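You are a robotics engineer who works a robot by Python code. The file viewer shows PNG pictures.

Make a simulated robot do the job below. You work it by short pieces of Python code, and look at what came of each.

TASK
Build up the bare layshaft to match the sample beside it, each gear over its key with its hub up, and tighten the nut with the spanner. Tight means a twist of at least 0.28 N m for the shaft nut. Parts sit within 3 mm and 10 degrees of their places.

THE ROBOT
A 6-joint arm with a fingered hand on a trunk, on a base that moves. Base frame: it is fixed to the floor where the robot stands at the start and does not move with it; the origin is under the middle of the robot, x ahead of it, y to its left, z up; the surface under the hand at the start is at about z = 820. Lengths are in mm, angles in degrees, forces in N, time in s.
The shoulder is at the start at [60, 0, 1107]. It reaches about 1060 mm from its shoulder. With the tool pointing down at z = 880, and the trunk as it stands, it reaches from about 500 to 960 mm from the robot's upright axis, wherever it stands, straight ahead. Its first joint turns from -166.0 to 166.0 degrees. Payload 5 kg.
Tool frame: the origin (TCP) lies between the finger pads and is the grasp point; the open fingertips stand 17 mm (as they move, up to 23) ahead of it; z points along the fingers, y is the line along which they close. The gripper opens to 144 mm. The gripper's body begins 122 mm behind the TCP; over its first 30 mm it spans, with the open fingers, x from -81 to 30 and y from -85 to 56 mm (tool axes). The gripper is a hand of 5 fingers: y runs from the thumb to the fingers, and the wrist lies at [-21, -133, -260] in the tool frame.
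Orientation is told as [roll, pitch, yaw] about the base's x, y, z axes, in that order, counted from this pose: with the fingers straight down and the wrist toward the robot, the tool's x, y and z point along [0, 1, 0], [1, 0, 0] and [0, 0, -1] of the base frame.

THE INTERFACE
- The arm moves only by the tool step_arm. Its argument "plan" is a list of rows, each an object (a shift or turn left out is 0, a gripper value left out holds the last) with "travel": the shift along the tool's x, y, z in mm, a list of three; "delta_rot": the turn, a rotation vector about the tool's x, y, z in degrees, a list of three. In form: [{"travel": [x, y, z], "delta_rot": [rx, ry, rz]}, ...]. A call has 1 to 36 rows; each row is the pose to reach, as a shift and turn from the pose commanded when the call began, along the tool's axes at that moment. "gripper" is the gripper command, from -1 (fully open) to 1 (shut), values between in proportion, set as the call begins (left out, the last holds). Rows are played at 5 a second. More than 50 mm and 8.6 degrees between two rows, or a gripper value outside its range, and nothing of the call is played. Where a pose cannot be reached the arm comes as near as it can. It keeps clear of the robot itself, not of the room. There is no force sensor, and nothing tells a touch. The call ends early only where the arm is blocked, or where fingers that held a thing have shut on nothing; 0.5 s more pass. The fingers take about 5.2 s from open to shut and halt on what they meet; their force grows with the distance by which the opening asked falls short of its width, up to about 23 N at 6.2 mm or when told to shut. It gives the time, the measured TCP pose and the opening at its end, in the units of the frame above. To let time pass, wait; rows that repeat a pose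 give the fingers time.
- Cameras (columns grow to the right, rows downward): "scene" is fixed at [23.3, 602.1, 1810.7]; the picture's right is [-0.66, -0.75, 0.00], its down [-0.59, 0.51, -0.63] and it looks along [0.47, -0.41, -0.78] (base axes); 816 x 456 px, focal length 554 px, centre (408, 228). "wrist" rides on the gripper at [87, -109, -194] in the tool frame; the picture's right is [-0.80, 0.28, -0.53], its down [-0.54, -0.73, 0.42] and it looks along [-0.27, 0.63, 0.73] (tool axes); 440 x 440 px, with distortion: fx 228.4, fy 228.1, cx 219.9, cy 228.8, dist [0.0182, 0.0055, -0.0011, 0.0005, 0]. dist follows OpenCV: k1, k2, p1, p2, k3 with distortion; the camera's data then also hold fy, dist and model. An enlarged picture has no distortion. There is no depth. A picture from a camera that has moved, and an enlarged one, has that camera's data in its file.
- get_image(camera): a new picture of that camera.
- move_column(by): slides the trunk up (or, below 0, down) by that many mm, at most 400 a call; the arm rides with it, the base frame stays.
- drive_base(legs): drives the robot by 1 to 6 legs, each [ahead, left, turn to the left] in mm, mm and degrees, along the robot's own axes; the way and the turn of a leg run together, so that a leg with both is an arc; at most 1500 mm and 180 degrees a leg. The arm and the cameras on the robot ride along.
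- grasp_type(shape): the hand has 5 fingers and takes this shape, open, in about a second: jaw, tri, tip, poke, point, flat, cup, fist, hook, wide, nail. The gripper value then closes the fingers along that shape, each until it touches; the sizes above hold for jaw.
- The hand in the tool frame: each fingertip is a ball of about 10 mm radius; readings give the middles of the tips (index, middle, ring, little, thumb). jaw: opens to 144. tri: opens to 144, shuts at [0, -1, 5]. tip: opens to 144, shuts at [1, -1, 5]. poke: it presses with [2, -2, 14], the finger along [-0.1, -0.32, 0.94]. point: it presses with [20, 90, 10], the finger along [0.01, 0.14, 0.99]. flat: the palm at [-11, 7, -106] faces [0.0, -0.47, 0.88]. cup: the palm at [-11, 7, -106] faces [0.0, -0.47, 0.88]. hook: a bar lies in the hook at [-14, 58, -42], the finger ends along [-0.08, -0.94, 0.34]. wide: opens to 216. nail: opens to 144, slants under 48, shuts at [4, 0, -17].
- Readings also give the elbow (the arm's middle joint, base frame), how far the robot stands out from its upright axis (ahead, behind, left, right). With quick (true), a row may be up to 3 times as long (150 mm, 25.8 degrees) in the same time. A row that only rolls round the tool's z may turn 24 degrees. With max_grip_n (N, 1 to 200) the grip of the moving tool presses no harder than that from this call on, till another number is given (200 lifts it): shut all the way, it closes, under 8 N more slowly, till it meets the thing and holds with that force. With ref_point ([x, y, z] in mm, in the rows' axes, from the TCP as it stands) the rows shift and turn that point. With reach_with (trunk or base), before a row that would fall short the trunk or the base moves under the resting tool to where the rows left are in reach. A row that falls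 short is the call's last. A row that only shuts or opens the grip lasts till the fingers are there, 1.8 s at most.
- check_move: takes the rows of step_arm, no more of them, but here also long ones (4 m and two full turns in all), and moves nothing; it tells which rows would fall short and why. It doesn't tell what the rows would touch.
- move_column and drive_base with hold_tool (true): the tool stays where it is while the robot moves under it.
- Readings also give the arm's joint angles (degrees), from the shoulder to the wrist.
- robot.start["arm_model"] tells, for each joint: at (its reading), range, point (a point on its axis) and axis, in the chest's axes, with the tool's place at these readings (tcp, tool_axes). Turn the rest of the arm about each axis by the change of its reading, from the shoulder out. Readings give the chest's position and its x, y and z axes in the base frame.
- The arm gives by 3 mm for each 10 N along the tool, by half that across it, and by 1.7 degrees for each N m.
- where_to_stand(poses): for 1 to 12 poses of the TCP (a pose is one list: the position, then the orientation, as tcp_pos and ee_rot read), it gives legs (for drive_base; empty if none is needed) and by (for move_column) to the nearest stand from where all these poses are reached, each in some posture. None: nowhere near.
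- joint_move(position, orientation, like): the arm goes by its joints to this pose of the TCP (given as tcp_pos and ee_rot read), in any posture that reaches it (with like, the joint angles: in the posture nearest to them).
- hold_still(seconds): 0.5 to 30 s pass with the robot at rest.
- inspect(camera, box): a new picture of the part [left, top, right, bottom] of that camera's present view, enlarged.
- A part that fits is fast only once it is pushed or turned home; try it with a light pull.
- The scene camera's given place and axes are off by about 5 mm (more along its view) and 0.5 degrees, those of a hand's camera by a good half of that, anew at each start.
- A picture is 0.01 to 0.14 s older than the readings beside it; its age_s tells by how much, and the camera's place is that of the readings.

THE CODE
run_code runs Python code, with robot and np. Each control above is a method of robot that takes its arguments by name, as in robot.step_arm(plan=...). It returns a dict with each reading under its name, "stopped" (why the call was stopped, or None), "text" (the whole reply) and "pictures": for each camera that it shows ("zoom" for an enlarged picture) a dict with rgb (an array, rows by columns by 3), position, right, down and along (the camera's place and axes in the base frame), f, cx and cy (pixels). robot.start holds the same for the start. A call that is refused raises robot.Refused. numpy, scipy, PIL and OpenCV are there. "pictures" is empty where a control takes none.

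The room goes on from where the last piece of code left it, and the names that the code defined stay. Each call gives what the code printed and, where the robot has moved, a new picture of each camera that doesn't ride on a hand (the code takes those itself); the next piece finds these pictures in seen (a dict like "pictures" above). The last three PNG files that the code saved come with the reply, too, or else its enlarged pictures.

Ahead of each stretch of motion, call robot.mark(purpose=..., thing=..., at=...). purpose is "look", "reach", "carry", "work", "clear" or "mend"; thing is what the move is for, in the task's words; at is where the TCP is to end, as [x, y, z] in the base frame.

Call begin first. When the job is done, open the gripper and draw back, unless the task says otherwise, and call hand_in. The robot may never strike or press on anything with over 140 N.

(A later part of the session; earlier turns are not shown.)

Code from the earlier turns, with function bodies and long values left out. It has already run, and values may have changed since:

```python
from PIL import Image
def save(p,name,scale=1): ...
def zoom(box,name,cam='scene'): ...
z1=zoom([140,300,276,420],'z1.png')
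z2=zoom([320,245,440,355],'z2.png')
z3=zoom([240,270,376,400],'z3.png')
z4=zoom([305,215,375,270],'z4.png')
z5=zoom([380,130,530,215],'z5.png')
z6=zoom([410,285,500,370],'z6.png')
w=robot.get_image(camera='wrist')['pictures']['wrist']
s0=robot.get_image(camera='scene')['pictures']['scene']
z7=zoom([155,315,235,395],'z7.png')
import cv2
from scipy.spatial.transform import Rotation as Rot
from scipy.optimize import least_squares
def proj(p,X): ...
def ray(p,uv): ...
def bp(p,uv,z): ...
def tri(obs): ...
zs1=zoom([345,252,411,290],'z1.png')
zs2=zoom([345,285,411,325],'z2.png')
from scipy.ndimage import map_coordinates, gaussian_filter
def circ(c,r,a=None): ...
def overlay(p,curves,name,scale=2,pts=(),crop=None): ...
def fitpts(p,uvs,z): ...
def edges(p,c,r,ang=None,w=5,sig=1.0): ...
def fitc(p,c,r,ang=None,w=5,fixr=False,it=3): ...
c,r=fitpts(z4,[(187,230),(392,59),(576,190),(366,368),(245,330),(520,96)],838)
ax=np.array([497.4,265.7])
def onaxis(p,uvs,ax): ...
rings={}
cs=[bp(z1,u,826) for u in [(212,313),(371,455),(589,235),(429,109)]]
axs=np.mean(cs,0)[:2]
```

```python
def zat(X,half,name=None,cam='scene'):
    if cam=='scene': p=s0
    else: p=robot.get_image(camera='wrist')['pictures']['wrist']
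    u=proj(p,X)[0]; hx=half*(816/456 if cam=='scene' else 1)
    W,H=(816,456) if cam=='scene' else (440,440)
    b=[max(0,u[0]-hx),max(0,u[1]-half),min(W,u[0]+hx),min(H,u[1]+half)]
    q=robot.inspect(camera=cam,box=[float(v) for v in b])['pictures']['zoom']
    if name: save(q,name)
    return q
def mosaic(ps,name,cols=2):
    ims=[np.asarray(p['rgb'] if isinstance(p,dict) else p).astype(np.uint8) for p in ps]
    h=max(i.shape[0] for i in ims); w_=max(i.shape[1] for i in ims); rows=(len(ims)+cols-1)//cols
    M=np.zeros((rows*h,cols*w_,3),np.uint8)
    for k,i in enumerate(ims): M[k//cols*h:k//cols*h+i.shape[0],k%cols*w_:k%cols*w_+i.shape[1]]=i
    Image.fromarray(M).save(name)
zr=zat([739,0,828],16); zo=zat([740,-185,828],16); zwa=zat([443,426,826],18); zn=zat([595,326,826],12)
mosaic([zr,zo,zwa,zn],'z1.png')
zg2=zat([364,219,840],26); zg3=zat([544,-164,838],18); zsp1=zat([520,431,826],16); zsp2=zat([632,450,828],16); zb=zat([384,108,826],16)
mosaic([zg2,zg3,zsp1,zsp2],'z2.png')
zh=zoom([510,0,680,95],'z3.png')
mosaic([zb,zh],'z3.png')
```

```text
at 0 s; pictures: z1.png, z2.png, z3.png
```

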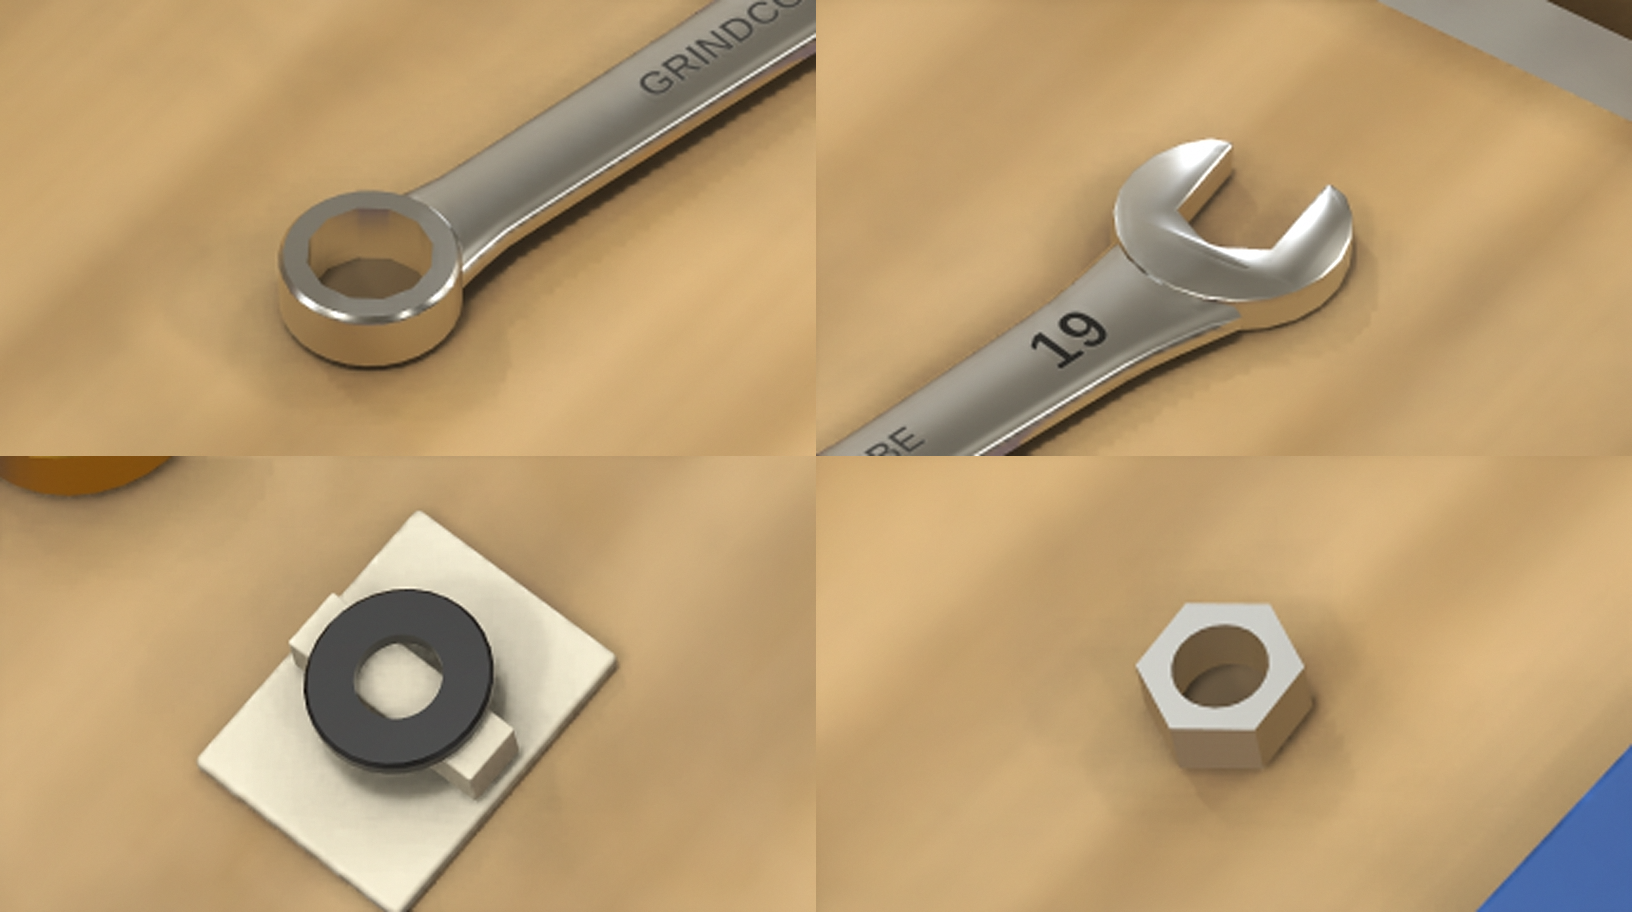

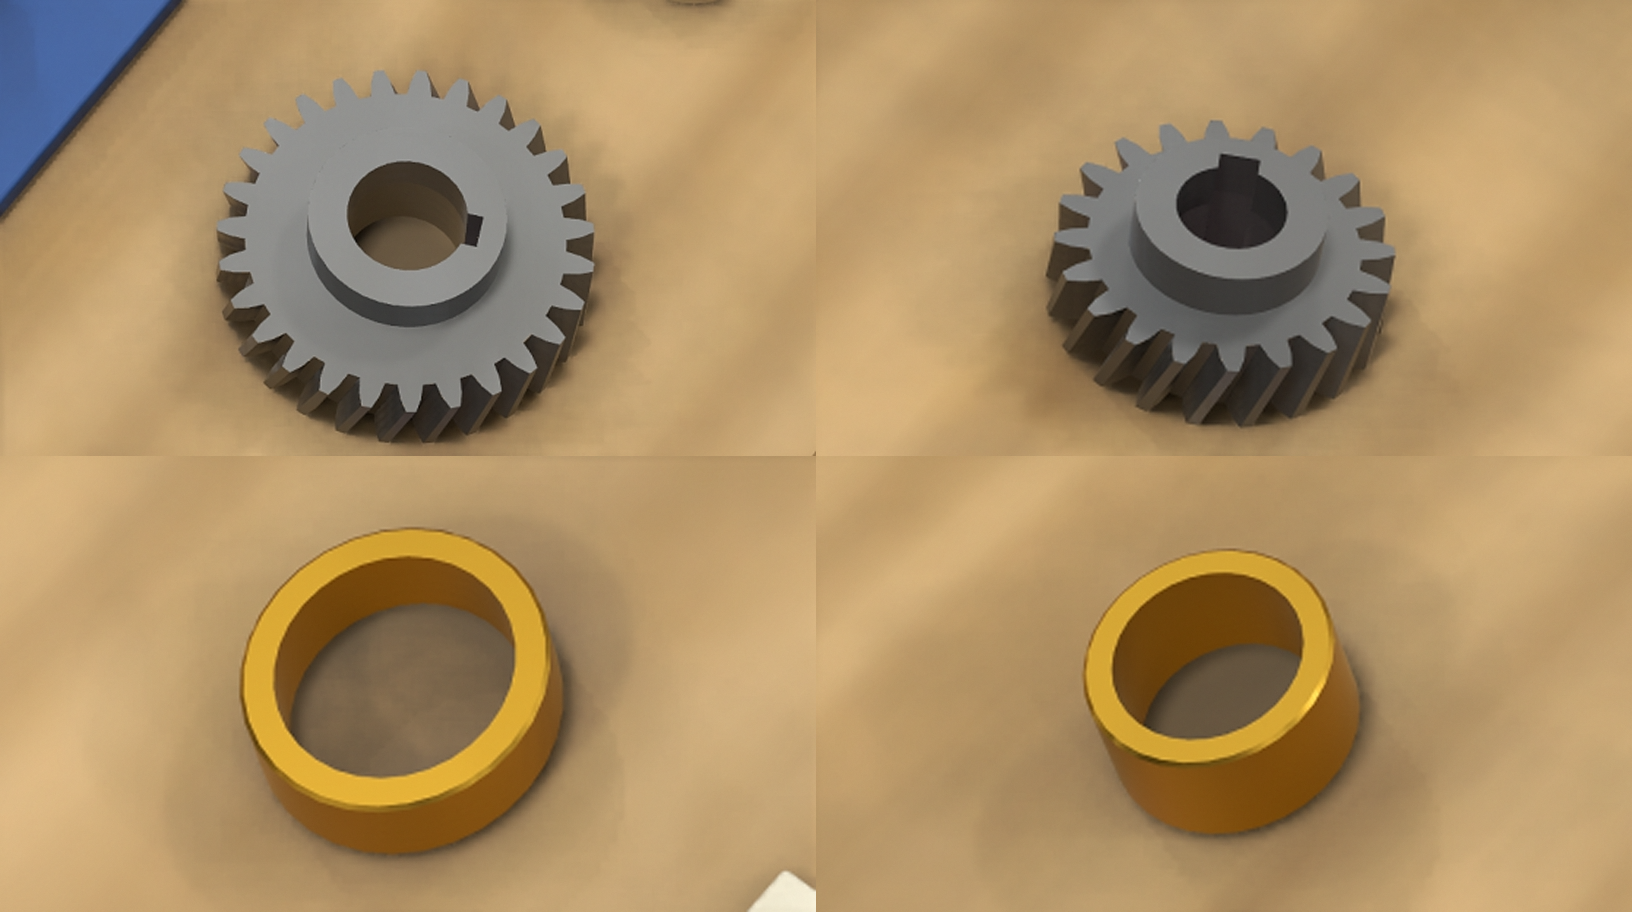

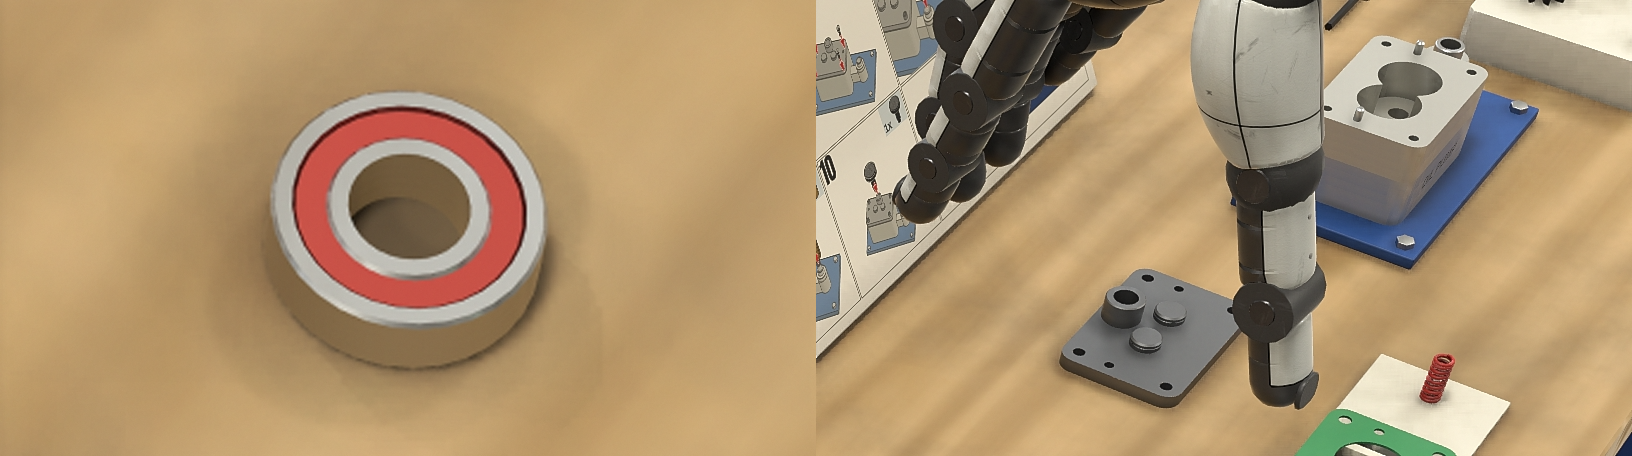

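```python
def ang(v): return np.degrees(np.arctan2(v[1],v[0]))%360
def fc(p,uvs,z,**k):
    c,r=fitpts(p,uvs,z); return fitc(p,c,r,**k)
g1=fc(z4,[(316,184),(378,134),(378,230),(438,190)],846); k=(bp(z4,(445,154),846)+bp(z4,(451,176),846))/2; print('g1',g1,ang(k-g1[0]),np.linalg.norm(k-g1[0]),np.linalg.norm(bp(z4,(445,154),846)-bp(z4,(451,176),846)))
g2=fc(zg2,[(347,215),(408,161),(408,270),(466,205)],846); k=(bp(zg2,(484,217),846)+bp(zg2,(478,247),846))/2; print('g2',g2,ang(k-g2[0]),np.linalg.norm(k-g2[0]),np.linalg.norm(bp(zg2,(484,217),846)-bp(zg2,(478,247),846)))
g3=fc(zg3,[(361,207),(471,210),(416,248),(385,172)],846); k=(bp(zg3,(404,154),846)+bp(zg3,(444,160),846))/2; print('g3',g3,ang(k-g3[0]),np.linalg.norm(k-g3[0]),np.linalg.norm(bp(zg3,(404,154),846)-bp(zg3,(444,160),846)))
print('g2 hub',fitpts(zg2,[(308,217),(408,306),(507,220),(340,282)],846),'tip',fitpts(zg2,[(217,226),(593,228),(411,411),(380,70)],836))
print('g3 hub',fitpts(zg3,[(320,205),(511,212),(420,279),(350,258)],846),'tip',fitpts(zg3,[(238,238),(579,250),(400,120),(418,366)],836))
print('sp1',fc(zsp1,[(274,220),(516,200),(410,101),(382,321)],838),fc(zsp1,[(241,230),(552,195),(410,72),(382,355)],838)[:2], fitpts(zsp1,[(291,262),(340,172),(422,147),(512,185)],820))
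print('sp2',fc(zsp2,[(296,210),(487,190),(410,117),(376,283)],838),fitpts(zsp2,[(268,220),(520,190),(410,92),(376,311)],838), fitpts(zsp2,[(330,265),(365,212),(435,188),(484,198)],820))
print('brg',fc(zb,[(349,205),(470,208),(408,154),(410,259)],832),fitpts(zb,[(271,205),(547,212),(408,91),(410,329)],832),fitpts(zb,[(356,225),(410,197),(462,225)],820))
print('wash',fc(zwa,[(304,230),(494,215),(408,133),(390,311)],833),fitpts(zwa,[(353,222),(444,218),(400,178),(396,263)],833))
nh=np.array([bp(zn,u,830) for u in [(370,147),(454,148),(488,210),(439,274),(354,272),(320,209)]]); print('nut',nh.mean(0),[ (round(ang(v),1),round(np.linalg.norm(v),1)) for v in nh-nh.mean(0)],fc(zn,[(355,212),(453,207),(408,168),(400,252)],830))
print('ring',fitpts(zr,[(308,252),(434,252),(372,209),(370,299)],831),fitpts(zr,[(278,262),(463,260),(372,190),(370,325)],830))
# key direction
kb=[bp(zs2,u,858.5) for u in [(485,253),(505,231)]]; print('key',ang((kb[0]+kb[1])/2-rings['collar'][0]),np.linalg.norm(kb[0]-kb[1]),np.linalg.norm((kb[0]+kb[1])/2-rings['collar'][0]),ang(kb[1]-kb[0]))
am=robot.start['arm_model']
R0=np.array([[0,1,0],[1,0,0],[0,0,-1.]]).T
def Rof(e): return Rot.from_euler('xyz',e,degrees=True).as_matrix()@R0
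def eof(R): return Rot.from_matrix(R@R0.T).as_euler('xyz',degrees=True)
AT=np.array(am['at']);PT=np.array(am['point']);AX=np.array(am['axis']);RG=np.array(am['range'])
def rodr(a,t):
    K=np.array([[0,-a[2],a[1]],[a[2],0,-a[0]],[-a[1],a[0],0]]); return np.eye(3)+np.sin(t)*K+(1-np.cos(t))*K@K
def fk(q,pts=False):
    R=np.eye(3);t=np.zeros(3);L=[]
    for i in range(7):
        L.append(R@PT[i]+t)
        if i==2: continue
        Ri=rodr(AX[i]/np.linalg.norm(AX[i]),np.radians(q[i]-AT[i])); t=t+R@(PT[i]-Ri@PT[i]); R=R@Ri
    if pts: return np.array(L)
    return R@np.array(am['tcp'])+t,R@np.array(am['tool_axes']).T
IDX=[0,1,3,4,5,6]
def ik(p,R,q0,chest):
    def f(x):
        q=np.zeros(7);q[IDX]=x;a,B=fk(q); return np.r_[a+chest-p,300*Rot.from_matrix(B@R.T).as_rotvec()]
    s=least_squares(f,np.clip(np.array(q0)[IDX],RG[IDX,0]+.01,RG[IDX,1]-.01),bounds=(RG[IDX,0],RG[IDX,1]),max_nfev=40)
    q=np.zeros(7);q[IDX]=s.x;return q,np.linalg.norm(s.fun)
print(fk(AT))
```

```text
g1 (array([693.16, 227.01, 846.  ]), np.float64(16.301301465404727), np.float64(0.0384950930514254), 70) 246.17786969025582 19.25922286406887 7.759198908401397
g2 (array([364.19, 219.46, 846.  ]), np.float64(13.295150935469595), np.float64(0.03672733687496432), 71) 214.6848818301169 16.50215285191131 7.480385820048539
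g3 (array([ 542.26, -162.43,  846.  ]), np.float64(10.34262588615025), np.float64(0.03565642870423957), 64) 305.78742283046523 13.363023290111482 7.515904822612556
g2 hub (array([364.18, 219.58, 846.  ]), np.float64(21.923492735042533)) tip (array([364.36, 219.33, 836.  ]), np.float64(41.85692189203273))
g3 hub (array([ 542.08, -162.01,  846.  ]), np.float64(17.83624269403647)) tip (array([ 542.78, -162.96,  836.  ]), np.float64(31.685515558870456))
sp1 (array([517.2 , 433.03, 838.  ]), np.float64(16.15922957600747), np.float64(0.03128302268929595), 72) (array([516.69, 433.25, 838.  ]), np.float64(20.57171324408876)) (array([519.53, 432.  , 820.  ]), np.float64(16.26304637262293))
sp2 (array([631.23, 450.86, 838.  ]), np.float64(13.278260305947239), np.float64(0.026586447404708835), 72) (array([630.91, 450.67, 838.  ]), np.float64(17.46999909472747)) (array([629.78, 450.82, 820.  ]), np.float64(13.431182360168755))
brg (array([384.19, 108.47, 832.  ]), np.float64(8.803183045583552), np.float64(0.03137927941006513), 72) (array([383.97, 108.82, 832.  ]), np.float64(19.876839557454254)) (array([383.52, 107.29, 820.  ]), np.float64(8.633945950884153))
wash (array([441.59, 427.77, 833.  ]), np.float64(13.907873435672204), np.float64(0.02633979561463562), 71) (array([441.87, 427.63, 833.  ]), np.float64(6.6264732576642995))
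nut [595.3  325.91 830.  ] [(np.float64(348.0), np.float64(10.9)), (np.float64(288.0), np.float64(11.0)), (np.float64(228.7), np.float64(10.9)), (np.float64(167.9), np.float64(11.1)), (np.float64(108.0), np.float64(10.9)), (np.float64(48.2), np.float64(10.9))] (array([595.25, 325.97, 830.  ]), np.float64(6.2846051126658855), np.float64(0.023105865867897535), 72)
ring (array([736.42,  10.64, 831.  ]), np.float64(10.62274894487048)) (array([736.62,  10.59, 830.  ]), np.float64(15.773012198109635))
key 192.03966809187725 5.541826998956498 17.87234011984824 281.5059554899101
(array([ 485.8, -187.8,  116.1]), array([[-0.,  1.,  0.],
       [ 1.,  0.,  0.],
       [ 0.,  0., -1.]]))
at 0 s; pictures: none, as the robot has not moved
```

```python
chest=np.array([1.1,-0.7,1106.8])
def scan(p,chest,y0=30,step=15,verbose=True):
    res={}
    for sgn in (1,-1):
        q=AT.copy()
        # go from start along a line
        a,_=fk(q); a=a+chest
        for t in np.linspace(0,1,8)[1:]:
            q,e=ik(a+(np.array(p)-a)*t,Rof([0,0,y0*t]),q,chest)
        for y in np.arange(y0,y0+sgn*200,sgn*step):
            q2,e=ik(np.array(p,float),Rof([0,0,y]),q,chest)
            if e<1: res[y]=q2
            q=q2
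    return dict(sorted(res.items()))
for n,p in [('g1',[693,227,858]),('sp1',[518,432,842]),('g2',[364,219,858]),('sp2',[631,451,844]),('g3',[542,-162,858]),('brg',[384,108,842]),('wash',[442,428,844]),('nut',[595,326,838]),('span',[738,-90,838]),('shaft lo',[498,266,897]),('shaft hi',[498,266,1060])]:
    r=scan(p,chest); print(n,[int(k) for k in r])
r=scan([498,266,1010],chest)
for k in r: print(k,r[k])
```

```text
g1 [-120, -105, -90, -75, -60, -45, -30, -15, 0, 15, 30, 45, 60, 75, 90, 105, 120, 135]
sp1 [-165, -150, -135, -120, -105, -90, -75, -60, -45, -30, -15, 0, 15, 30, 45, 60, 75, 90, 105, 120, 135, 150, 165, 180, 195, 210, 225]
g2 [-165, -150, -135, -120, -105, -90, -75, -60, -45, -30, 75, 90, 105, 120, 135, 150, 165, 180, 195, 210, 225]
sp2 [-60, -45, -30, -15, 0, 15, 30, 45, 60, 75, 90, 105, 120]
g3 [-105, -90, -75, -60, -45, -30, -15, 0, 15, 30, 45, 60, 75, 90]
brg [-75, -60, 75, 90, 105, 120]
wash [-165, -150, -135, -120, -105, -90, -75, -60, -45, -30, -15, 0, 15, 30, 45, 60, 75, 90, 105, 120, 135, 150, 165, 180, 195, 210, 225]
nut [-60, -45, -30, -15, 0, 15, 30, 45, 60, 75, 90, 105, 120, 135, 150]
span [-90, -75, -60, -45, -30, -15, 0, 15, 30, 45, 60, 75, 90, 105]
shaft lo [-60, -45, -30, -15, 0, 15, 30, 45, 60, 75, 90, 105, 120, 135, 150]
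shaft hi [-165, -150, -135, -120, -105, -90, -75, -60, -45, -30, -15, 0, 15, 30, 45, 60, 75, 90, 105, 120, 135]
-165 [-29.86  37.25   0.    71.51 -42.15 136.55 143.26]
-150 [-32.98  37.23   0.    71.54 -51.02 138.6  130.04]
-135 [-36.06  35.91   0.    73.66 -56.96 136.41 119.83]
-120 [-38.98  33.42   0.    77.61 -60.24 130.62 112.41]
-105 [-41.63  29.96   0.    82.99 -61.85 122.41 106.86]
-90 [-43.88  25.76   0.    89.34 -62.64 112.7  102.28]
-75 [-45.57  21.02   0.    96.25 -63.07 102.06  98.02]
-60 [-46.53  15.95   0.   103.31 -63.32  90.72  93.6 ]
-45 [-46.52  10.77   0.   110.14 -63.24  78.76  88.56]
-30 [-45.34   5.76   0.   116.36 -62.37  66.14  82.24]
-15 [-42.8    1.3    0.   121.56 -59.65  52.89  73.52]
0 [-38.91  -2.13   0.   125.33 -52.69  39.46  59.89]
15 [-33.98  -4.     0.   127.31 -35.87  27.7   35.06]
30 [-28.64  -3.98   0.   127.29  -3.34  22.83  -9.12]
45 [-23.73  -2.05   0.   125.26  23.8   28.92 -53.33]
60 [-19.87   1.41   0.   121.44  32.15  40.58 -81.45]
75 [ -17.37    5.89    0.    116.21   31.04   53.4  -100.71]
90 [ -16.22   10.91    0.    109.97   25.94   66.1  -116.12]
105 [ -16.25   16.09    0.    103.12   18.87   78.4  -129.88]
120 [ -17.22   21.15    0.     96.06   10.6    90.27 -143.17]
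135 [ -18.94   25.88    0.     89.17    1.36  101.69 -156.68]
150 [ -21.2    30.07    0.     82.83   -8.82  112.51 -170.89]
at 0 s; pictures: none, as the robot has not moved
```

```python
P0=np.array(robot.start['tcp_pos']);Rr=Rof(robot.start['ee_rot'])
def T2B(X,P,R): return np.atleast_2d(X)@R.T+P
line=T2B([[-3,0,-z] for z in range(0,141,10)],P0,Rr)
tips=T2B(robot.start['fingertips'],P0,Rr)
wz=robot.inspect(camera='wrist',box=[160,140,420,400])['pictures']['zoom']
overlay(wz,[],'z1.png',pts=list(line)+list(tips)+list(T2B([[-11,7,-106]],P0,Rr)))
overlay(zh,[],'z2.png',pts=list(line)+list(tips))
print(proj(wz,line))
# start views for calibration
V0=dict(P=P0,R=Rr,full=w)
V0['g1']=zat([693,227,846],36,cam='wrist'); V0['g3']=zat([542,-162,846],36,cam='wrist'); V0['ring']=zat([736,10,830],36,cam='wrist'); V0['open']=zat([740,-190,828],36,cam='wrist')
mosaic([V0[k] for k in ['g1','g3','ring','open']],'z3.png')
```

```text
[[101.79 236.82]
 [110.88 232.35]
 [120.57 227.57]
 [130.93 222.47]
 [142.03 217.01]
 [153.94 211.14]
 [166.77 204.82]
 [180.62 198.  ]
 [195.63 190.61]
 [211.92 182.59]
 [229.7  173.83]
 [249.16 164.25]
 [270.55 153.72]
 [294.19 142.08]
 [320.44 129.15]]
at 0 s; pictures: z1.png, z2.png, z3.png
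```

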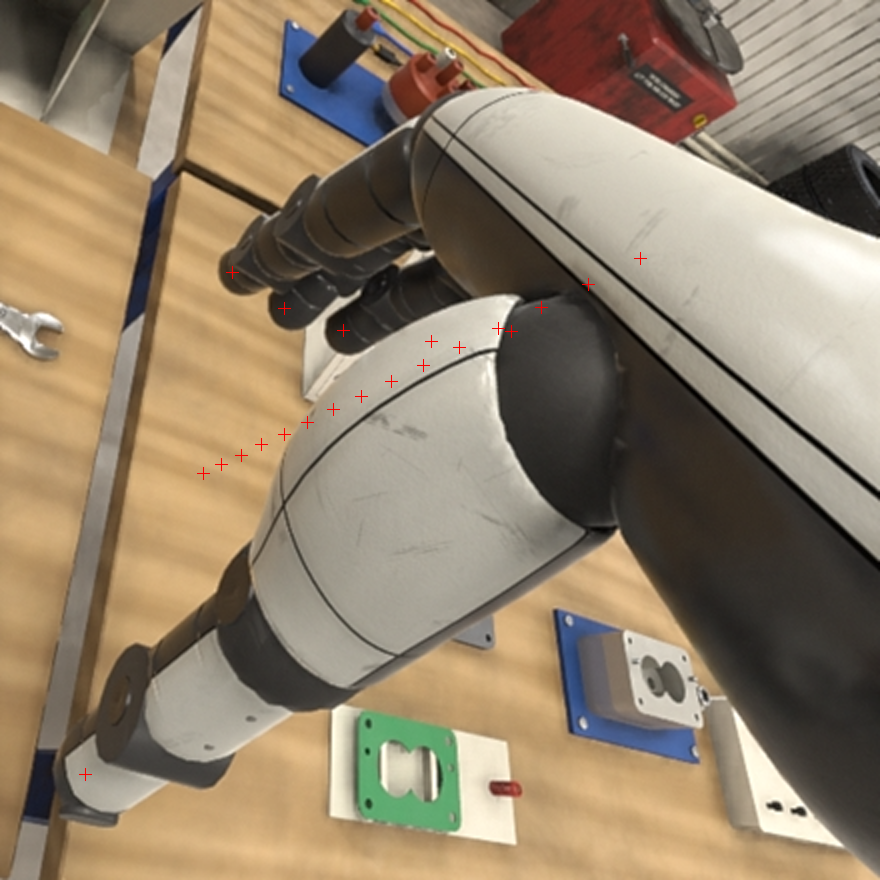

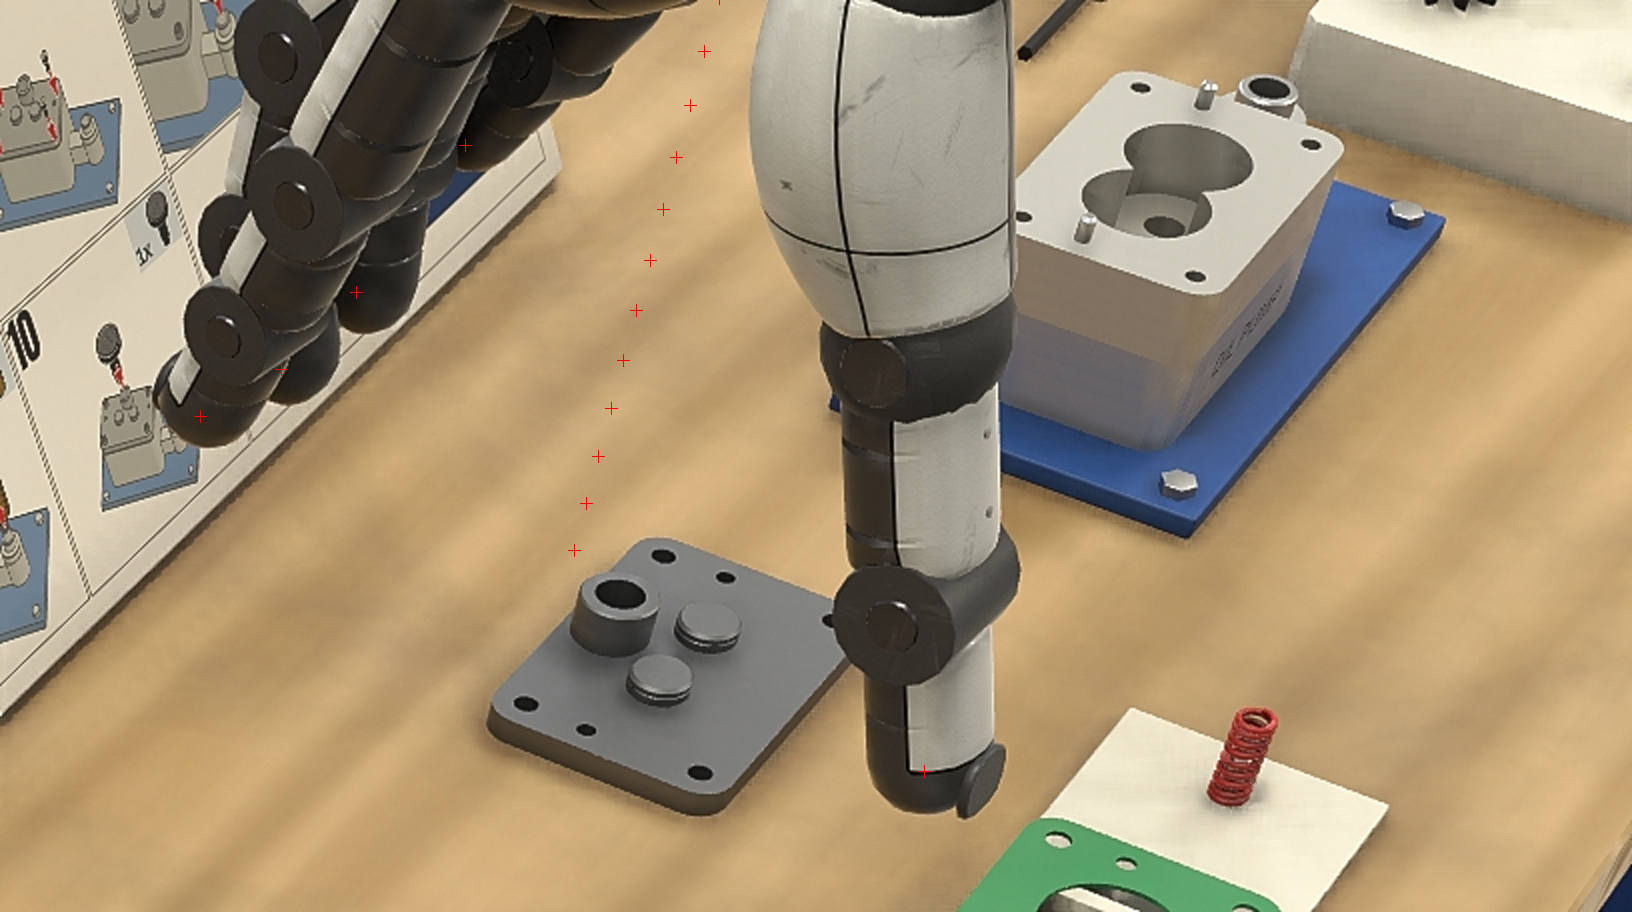

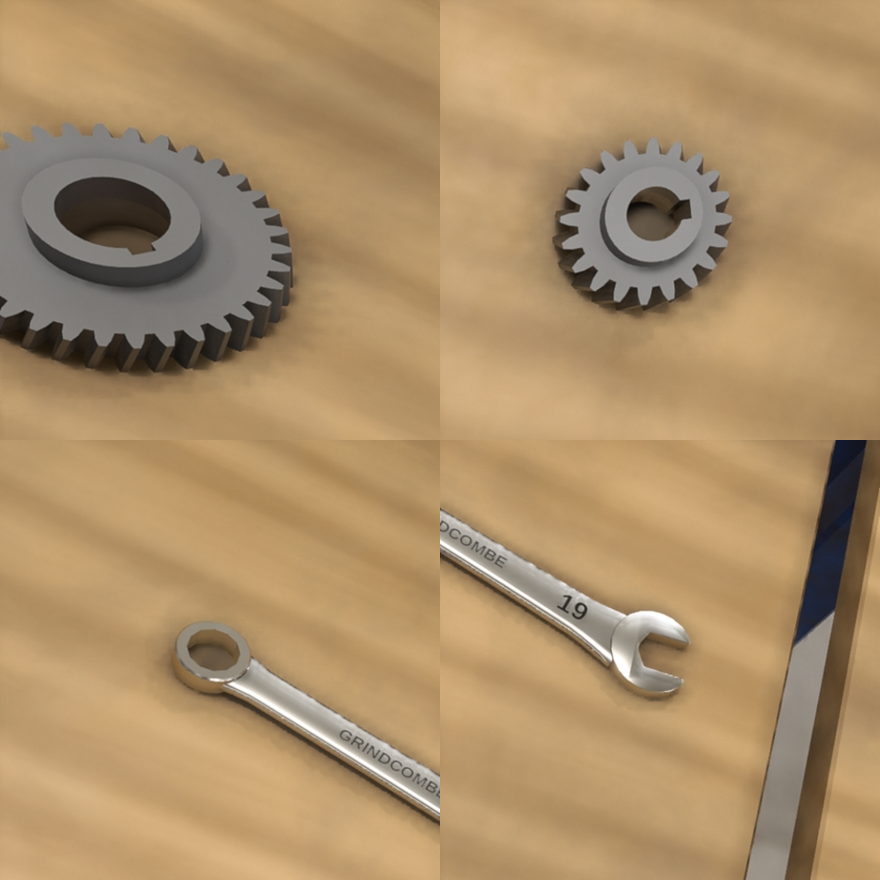

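```python
from scipy.spatial.transform import Slerp
from scipy.interpolate import PchipInterpolator
S=dict(P=P0.copy(),R=Rr.copy(),last=robot.start)
def show(r):
    print('t',r['clock'],'tcp',r['tcp_pos'],'rot',r['ee_rot'],'w',r['grip_width'],'stop',r['stopped'],'| cmd',np.round(S['P'],1),np.round(eof(S['R']),1))
    print('  tips',r['fingertips'],'q',r['joint angles'],'chest',r['chest position'])
def rows_of(poses):
    return [dict(travel=[float(v) for v in S['R'].T@(p-S['P'])],delta_rot=[float(v) for v in Rot.from_matrix(S['R'].T@R).as_rotvec(degrees=True)]) for p,R in poses]
def path(wps,v=40,w=7.5,smooth=0,ease=True):
    # wps: list of (pos, R); polyline with rounded corners, eased in time
    Ps=[S['P']]+[np.array(p,float) for p,_ in wps]; Rs=[S['R']]+[R for _,R in wps]
    vs=v if isinstance(v,(list,tuple)) else [v]*len(wps)
    d=[max(np.linalg.norm(Ps[i+1]-Ps[i])/vs[i],np.degrees(Rot.from_matrix(Rs[i].T@Rs[i+1]).magnitude())/w,1e-3) for i in range(len(wps))]
    T=np.r_[0,np.cumsum(d)]; sl=Slerp(T,Rot.from_matrix(np.array(Rs))); Ps=np.array(Ps)
    h=smooth if smooth else (1.0 if ease else 0.0)
    n=int(np.ceil(T[-1]+h)); out=[]
    for t in np.linspace(0,T[-1]+h,n+1)[1:]:
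        tt=np.clip(np.linspace(t-h,t,15),0,T[-1])
        out.append((np.array([np.interp(tt,T,Ps[:,k]).mean() for k in range(3)]),sl(tt).mean().as_matrix()))
    return out
def play(poses,**k):
    r=None
    while poses:
        n=min(36,len(poses))
        for i in range(n):
            if np.degrees(Rot.from_matrix(S['R'].T@poses[i][1]).magnitude())>172: n=i;break
        part,poses=poses[:n],poses[n:]
        r=robot.step_arm(plan=rows_of(part),**k)
        S['P'],S['R']=part[-1][0].copy(),part[-1][1].copy(); S['last']=r
        if r['stopped']: print(r['text']); break
    show(r); return r
def go(wps,v=40,w=7.5,smooth=0,ease=True,**k): return play(path(wps,v,w,smooth,ease),**k)
def Y(y): return Rof([0,0,y])
def gv(width): return float(np.clip(1-2*width/144,-1,1))
def meas(): r=S['last']; return np.array(r['tcp_pos']),Rof(r['ee_rot'])
robot.mark(purpose='reach',thing='large gear',at=[693,227,843])
r=robot.grasp_type(shape='tri'); show(r)
r=go([([610,70,1070],Y(60))],smooth=2,gripper=gv(128))
w1=robot.get_image(camera='wrist')['pictures']['wrist']; save(w1,'w.png',2)
print({k:(v if k!='rgb' else v.shape) for k,v in w1.items()})
```

```text
t 0.9 tcp [485.6, -187.9, 1223.0] rot [0.0, 0.0, -0.1] w 143.5 stop None | cmd [ 485.8 -187.9 1222.8] [0. 0. 0.]
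  tips [[13.3, 80.3, 5.3], [-12.6, 81.8, 5.7], [-37.1, -10.2, -74.9], [-52.5, -12.9, -80.9], [0.3, -83.2, 2.6]] q [35.5, -14.7, 0.0, 106.8, 5.2, 68.9, -61.7] chest [1.0, -0.7, 1106.8]
t 4.2 tcp [610.3, 68.9, 1069.3] rot [-0.2, -0.1, 60.2] w 128.3 stop None | cmd [ 610.   70. 1070.] [ 0.  0. 60.]
  tips [[12.8, 73.6, 5.3], [-12.4, 74.1, 5.8], [-34.5, -9.5, -78.8], [-51.7, -11.7, -86.9], [-0.5, -75.4, 3.1]] q [6.5, 11.3, 0.0, 100.5, 21.3, 69.0, -104.4] chest [1.2, -0.3, 1107.9]
{'position': array([ 479.5,   18. , 1262.8]), 'right': array([ 0.83, -0.15,  0.54]), 'down': array([ 0.11, -0.9 , -0.42]), 'along': array([ 0.55,  0.41, -0.73]), 'f': 228.4, 'cx': 219.9, 'cy': 228.8, 'fy': 228.1, 'dist': array([ 0.02,  0.01, -0.  ,  0.  ,  0.  ]), 'model': 'radial', 'age_s': 0.032, 'rgb': (440, 440, 3)}
at 4 s; pictures: scene, w.png
```

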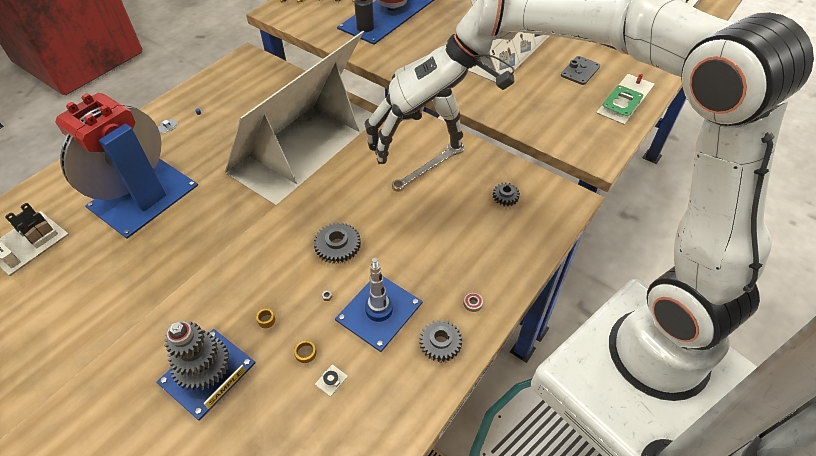

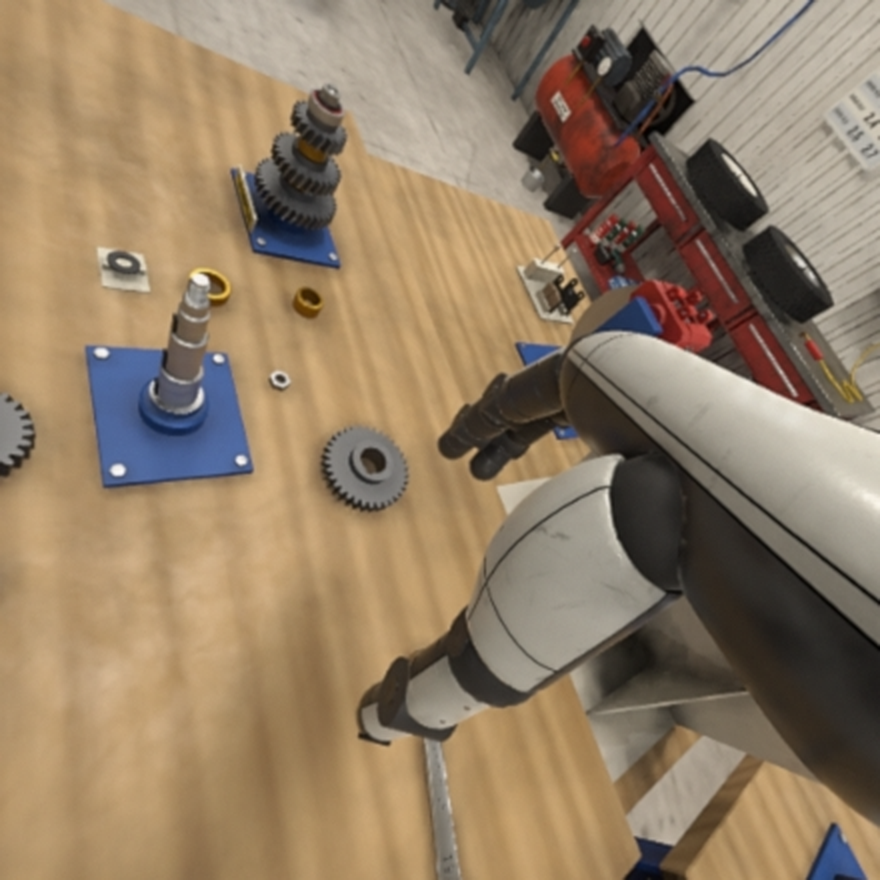

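```python
def view(items,half=36):
    P,R=meas(); V=dict(P=P,R=R,full=robot.get_image(camera='wrist')['pictures']['wrist'],tips=np.array(S['last']['fingertips']))
    for k,X in items.items():
        h=X[3] if len(X)>3 else half
        u=proj(V['full'],X[:3])[0]
        if not(0<u[0]<440 and 0<u[1]<440): print(k,'out of view'); continue
        u=np.clip(u,h,440-h)
        V[k]=robot.inspect(camera='wrist',box=[float(v) for v in (u[0]-h,u[1]-h,u[0]+h,u[1]+h)])['pictures']['zoom']
    return V
V1=view(dict(g1=[693,227,846],tip=[498,266,985],collar=[498,266,858],nut=[595,326,830],sp2=[631,451,838],wash=[442,428,833],sample=[608,596,920,45]))
mosaic([V1[k] for k in ['g1','tip','collar','nut','sp2','wash']],'z1.png',3)
save(V1['sample'],'z2.png',2)
P,R=meas()
zh1=zat(P+[0,0,60],65)
overlay(zh1,[],'z3.png',pts=list(T2B([[0,0,-z] for z in range(0,141,10)],P,R))+list(T2B(S['last']['fingertips'],P,R)))
for V in (V0,V1):
    f=V['full']; print(V['R'].T@(f['position']-V['P']),np.round(V['R'].T@np.array([f['right'],f['down'],f['along']]).T,4).tolist())
```

```text
[  87.2 -109.3 -194.4] [[-0.7963, -0.5426, -0.2673], [0.2839, -0.7255, 0.627], [-0.5341, 0.4233, 0.7317]]
[  87.53 -108.84 -194.  ] [[-0.7964, -0.5424, -0.2677], [0.2847, -0.7266, 0.6251], [-0.5335, 0.4217, 0.7331]]
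at 4 s; pictures: z1.png, z2.png, z3.png
```

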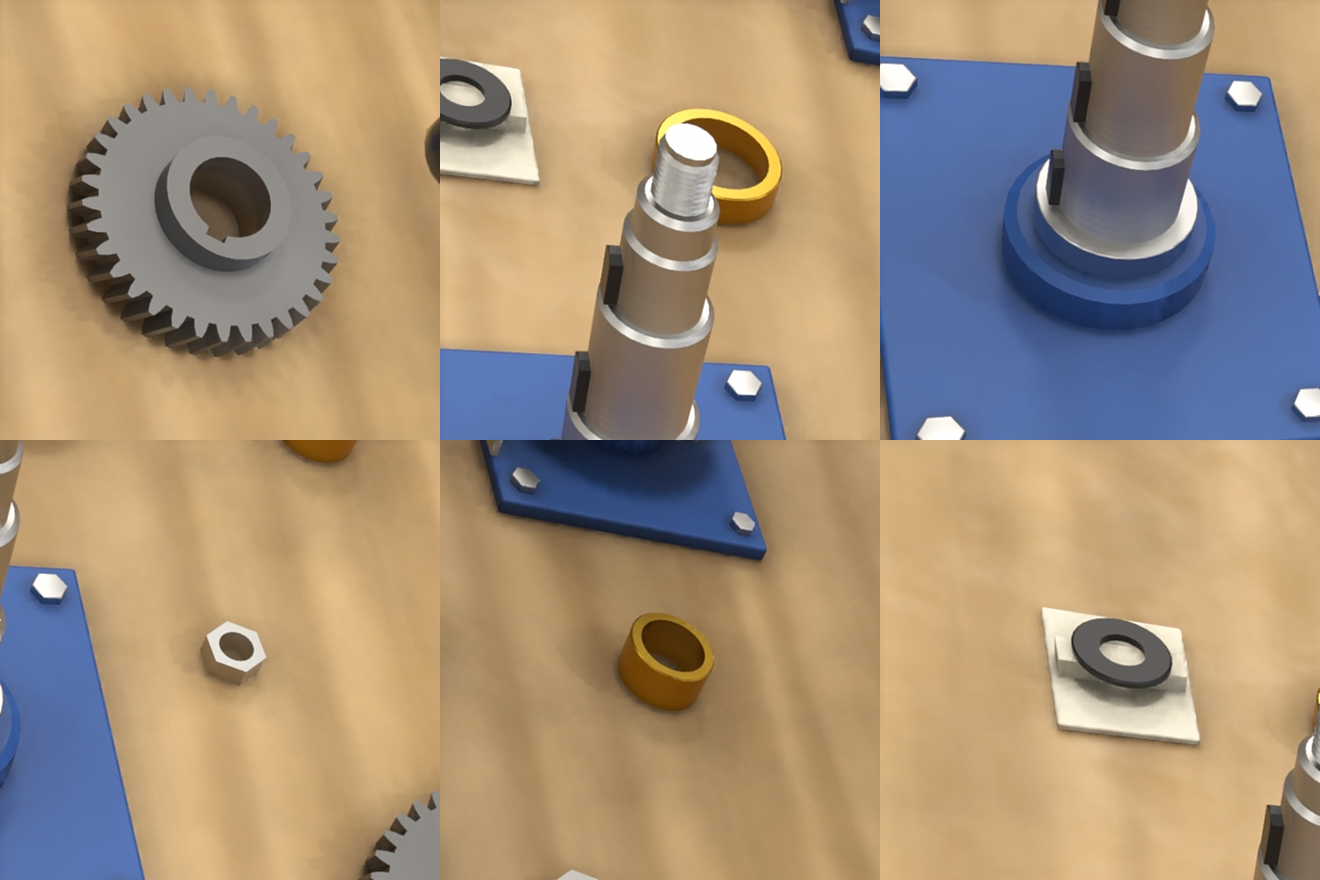

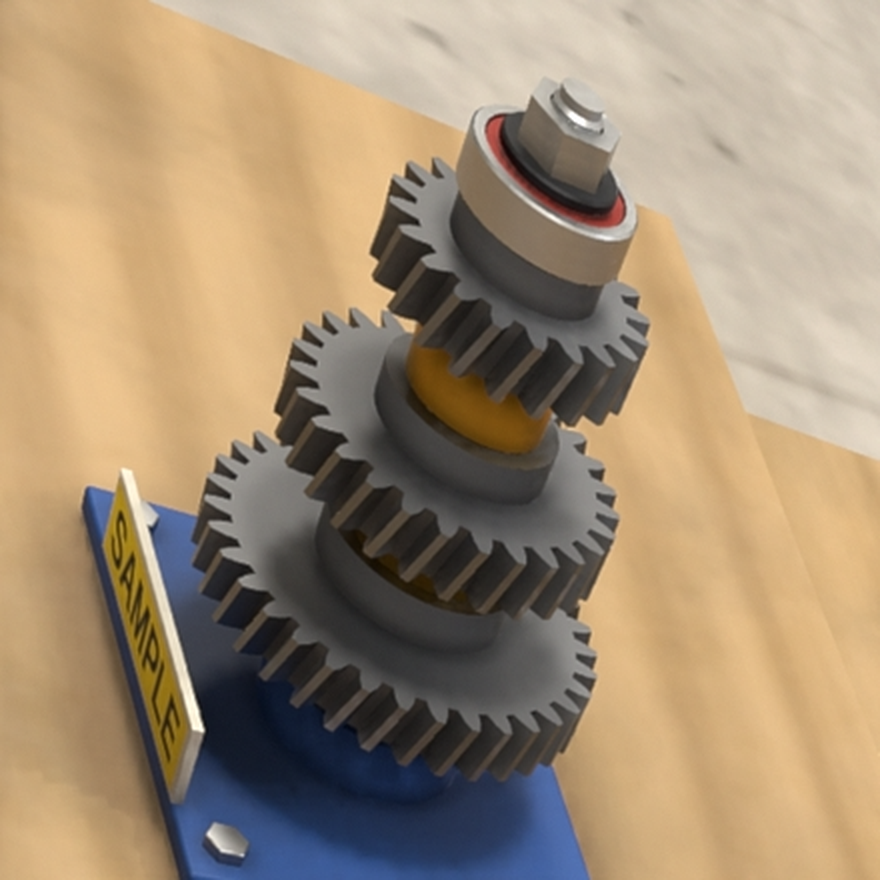

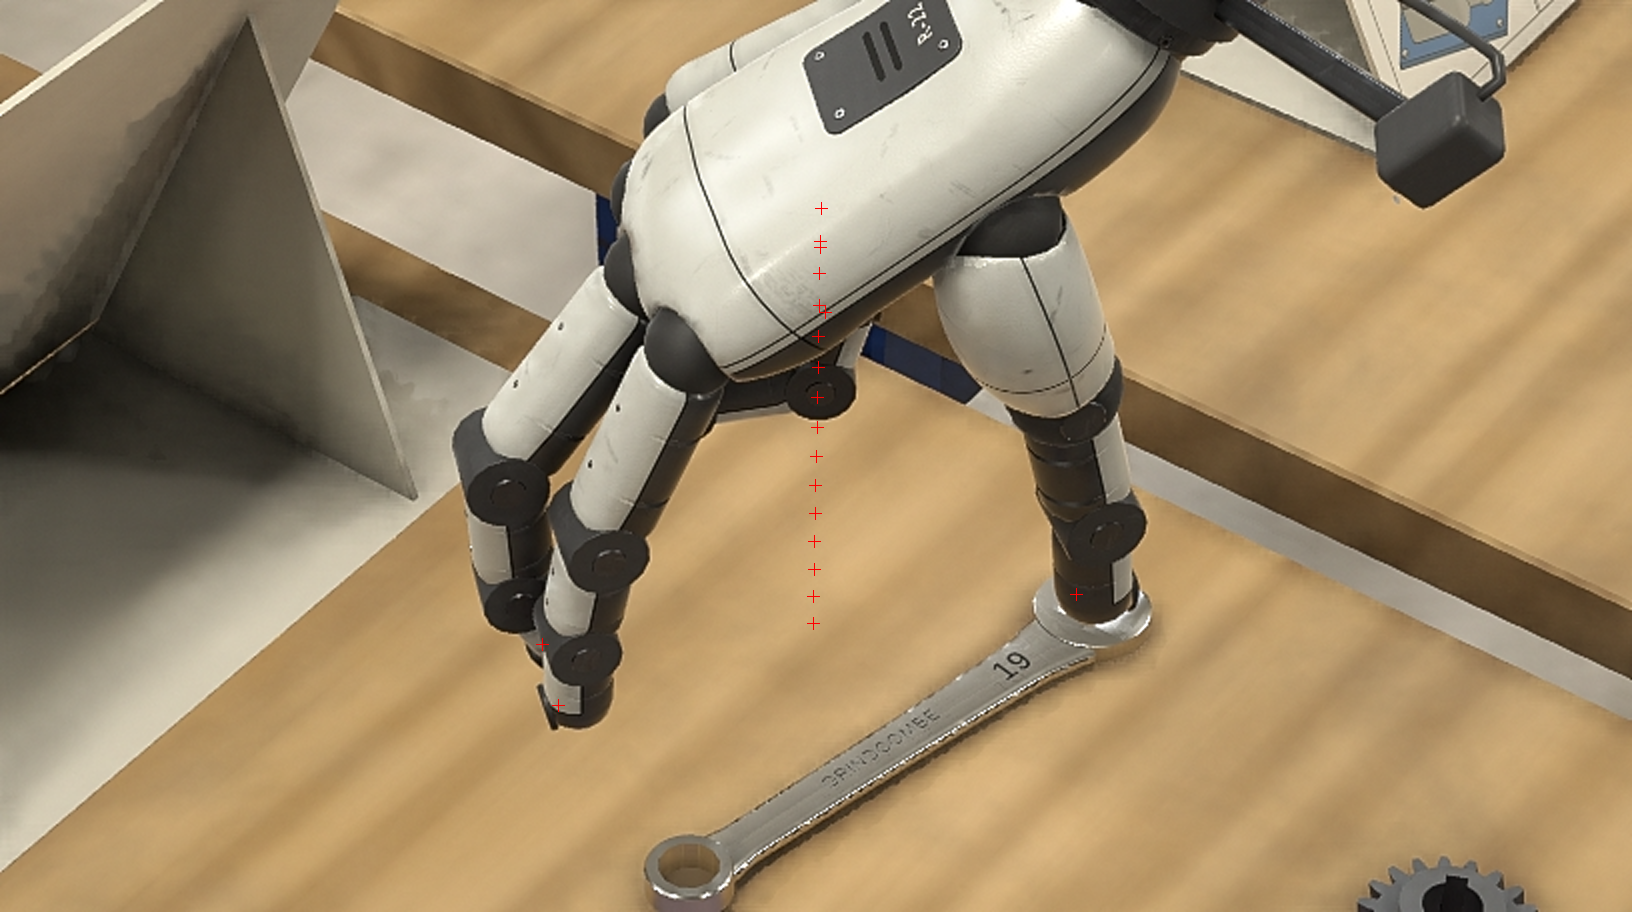

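```python
CAL=dict(s=np.zeros(6),w=np.zeros(6))
def adj(p,x):
    # x: shift (mm) and turn (deg) in the camera's own axes
    A=np.array([p['right'],p['down'],p['along']],float).T
    U,_,Vt=np.linalg.svd(A);A=U@Vt
    B=A@Rot.from_rotvec(x[3:],degrees=True).as_matrix()
    q=dict(p);q['position']=np.array(p['position'])+A@x[:3];q['right'],q['down'],q['along']=B.T;return q
def isscene(p): return np.linalg.norm(np.array(p['position'])-[23.3,602.1,1810.7])<1
def C(p): return adj(p,CAL['s' if isscene(p) else 'w'])
OBS=[]; PTS={}; chk=[]
def addc(name,vid,p,uv,z,r,ang=None,w=5):
    c=bp(p,uv,z); c,r,e,n=fitc(p,c,r,ang,w)
    OBS.append(dict(n=name,v=vid,p=p,uv=proj(p,c)[0],rho=r/np.linalg.norm(c-p['position']))); PTS.setdefault(name,np.r_[c,r])
    print(name,vid,c,round(r,2),round(e,3),n); return c,r
addc('g1','s',z4,(377,182),846,16.3);addc('g3','s',zg3,(416,207),846,10.3);addc('g2','s',zg2,(408,215),846,13.3)
addc('ring','s',zr,(371,254),831,10.6);addc('nut','s',zn,(404,210),830,6.3);addc('sp2','s',zsp2,(392,200),838,13.3);addc('wash','s',zwa,(399,221),833,6.6,w=3)
addc('tip','s',zs1,(370,95),1001,5,w=3);addc('collar','s',zs2,proj(zs2,rings['collar'][0])[0],858.5,20.8,ang=np.arange(20,270,4))
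addc('sp1','s',zsp1,(395,211),834,16.2);addc('brg','s',zb,(409,206),832,8.8)
addc('g1',0,V0['g1'],(113,213),846,16.3);addc('g3',0,V0['g3'],(213,213),846,10.3);addc('ring',0,V0['ring'],(214,210),831,10.6,w=3)
addc('g1',1,V1['g1'],(230,197),846,16.3);addc('nut',1,V1['nut'],(236,206),830,6.3,w=3);addc('sp2',1,V1['sp2'],(232,206),838,13.3,w=3);addc('wash',1,V1['wash'],(242,211),833,6.6,w=3)
addc('tip',1,V1['tip'],(250,144),1001,5,w=3);addc('collar',1,V1['collar'],(237,199),858.5,20.8,ang=np.arange(150,380,4))
def ov(p,curves,scale=1,pts=()):
    overlay(p,curves,'/tmp/_o.bmp',scale,pts); return np.array(Image.open('/tmp/_o.bmp'))
def ovobs(o):
    oo,d=ray(o['p'],o['uv']); return ov(o['p'],[circ(oo+500*d,500*o['rho'],np.arange(0,360,15))])
mosaic([ovobs(o) for o in OBS if o['v']!='s'],'z1.png',3)
print(V1['g1']['position'],V1['tip']['position'],V1['full']['position'])
# fingertip zooms in the scene camera
tp=T2B(S['last']['fingertips'],P,R)
zi=zat(tp[0],12);zt=zat(tp[4],12)
V1b=view(dict(i=tp[0],t=tp[4]))
mosaic([ov(zi,[],pts=tp),ov(zt,[],pts=tp),ov(V1b['i'],[],pts=tp),ov(V1b['t'],[],pts=tp)],'z2.png')
```

```text
g1 s [693.16 227.01 846.  ] 16.31 0.042 70
g3 s [ 542.26 -162.43  846.  ] 10.34 0.037 64
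g2 s [364.19 219.46 846.  ] 13.29 0.037 71
ring s [736.59  10.72 831.  ] 10.64 0.091 72
nut s [595.26 325.97 830.  ] 6.28 0.023 72
sp2 s [631.23 450.86 838.  ] 13.28 0.029 72
wash s [441.84 427.68 833.  ] 6.5 0.034 58
tip s [ 498.13  266.47 1001.  ] 4.98 0.032 72
collar s [497.41 266.1  858.5 ] 20.84 0.049 61
sp1 s [519.23 432.33 834.  ] 16.23 0.032 72
brg s [384.19 108.47 832.  ] 8.8 0.031 72
g1 0 [695.24 230.45 846.  ] 16.26 0.044 67
g3 0 [ 543.36 -159.47  846.  ] 10.29 0.05 66
ring 0 [738.65  14.13 831.  ] 10.66 0.108 72
g1 1 [698.52 236.93 846.  ] 16.32 0.057 68
nut 1 [601.27 333.28 830.  ] 6.18 0.072 72
sp2 1 [637.15 460.55 838.  ] 13.21 0.019 72
wash 1 [447.78 435.08 833.  ] 6.46 0.084 64
tip 1 [ 501.73  276.01 1001.  ] 5.04 0.047 72
collar 1 [502.56 274.38 858.5 ] 20.68 0.063 57
[ 479.5   18.  1262.8] [ 479.5   18.  1262.8] [ 479.5   18.  1262.8]
at 4 s; pictures: z1.png, z2.png
```

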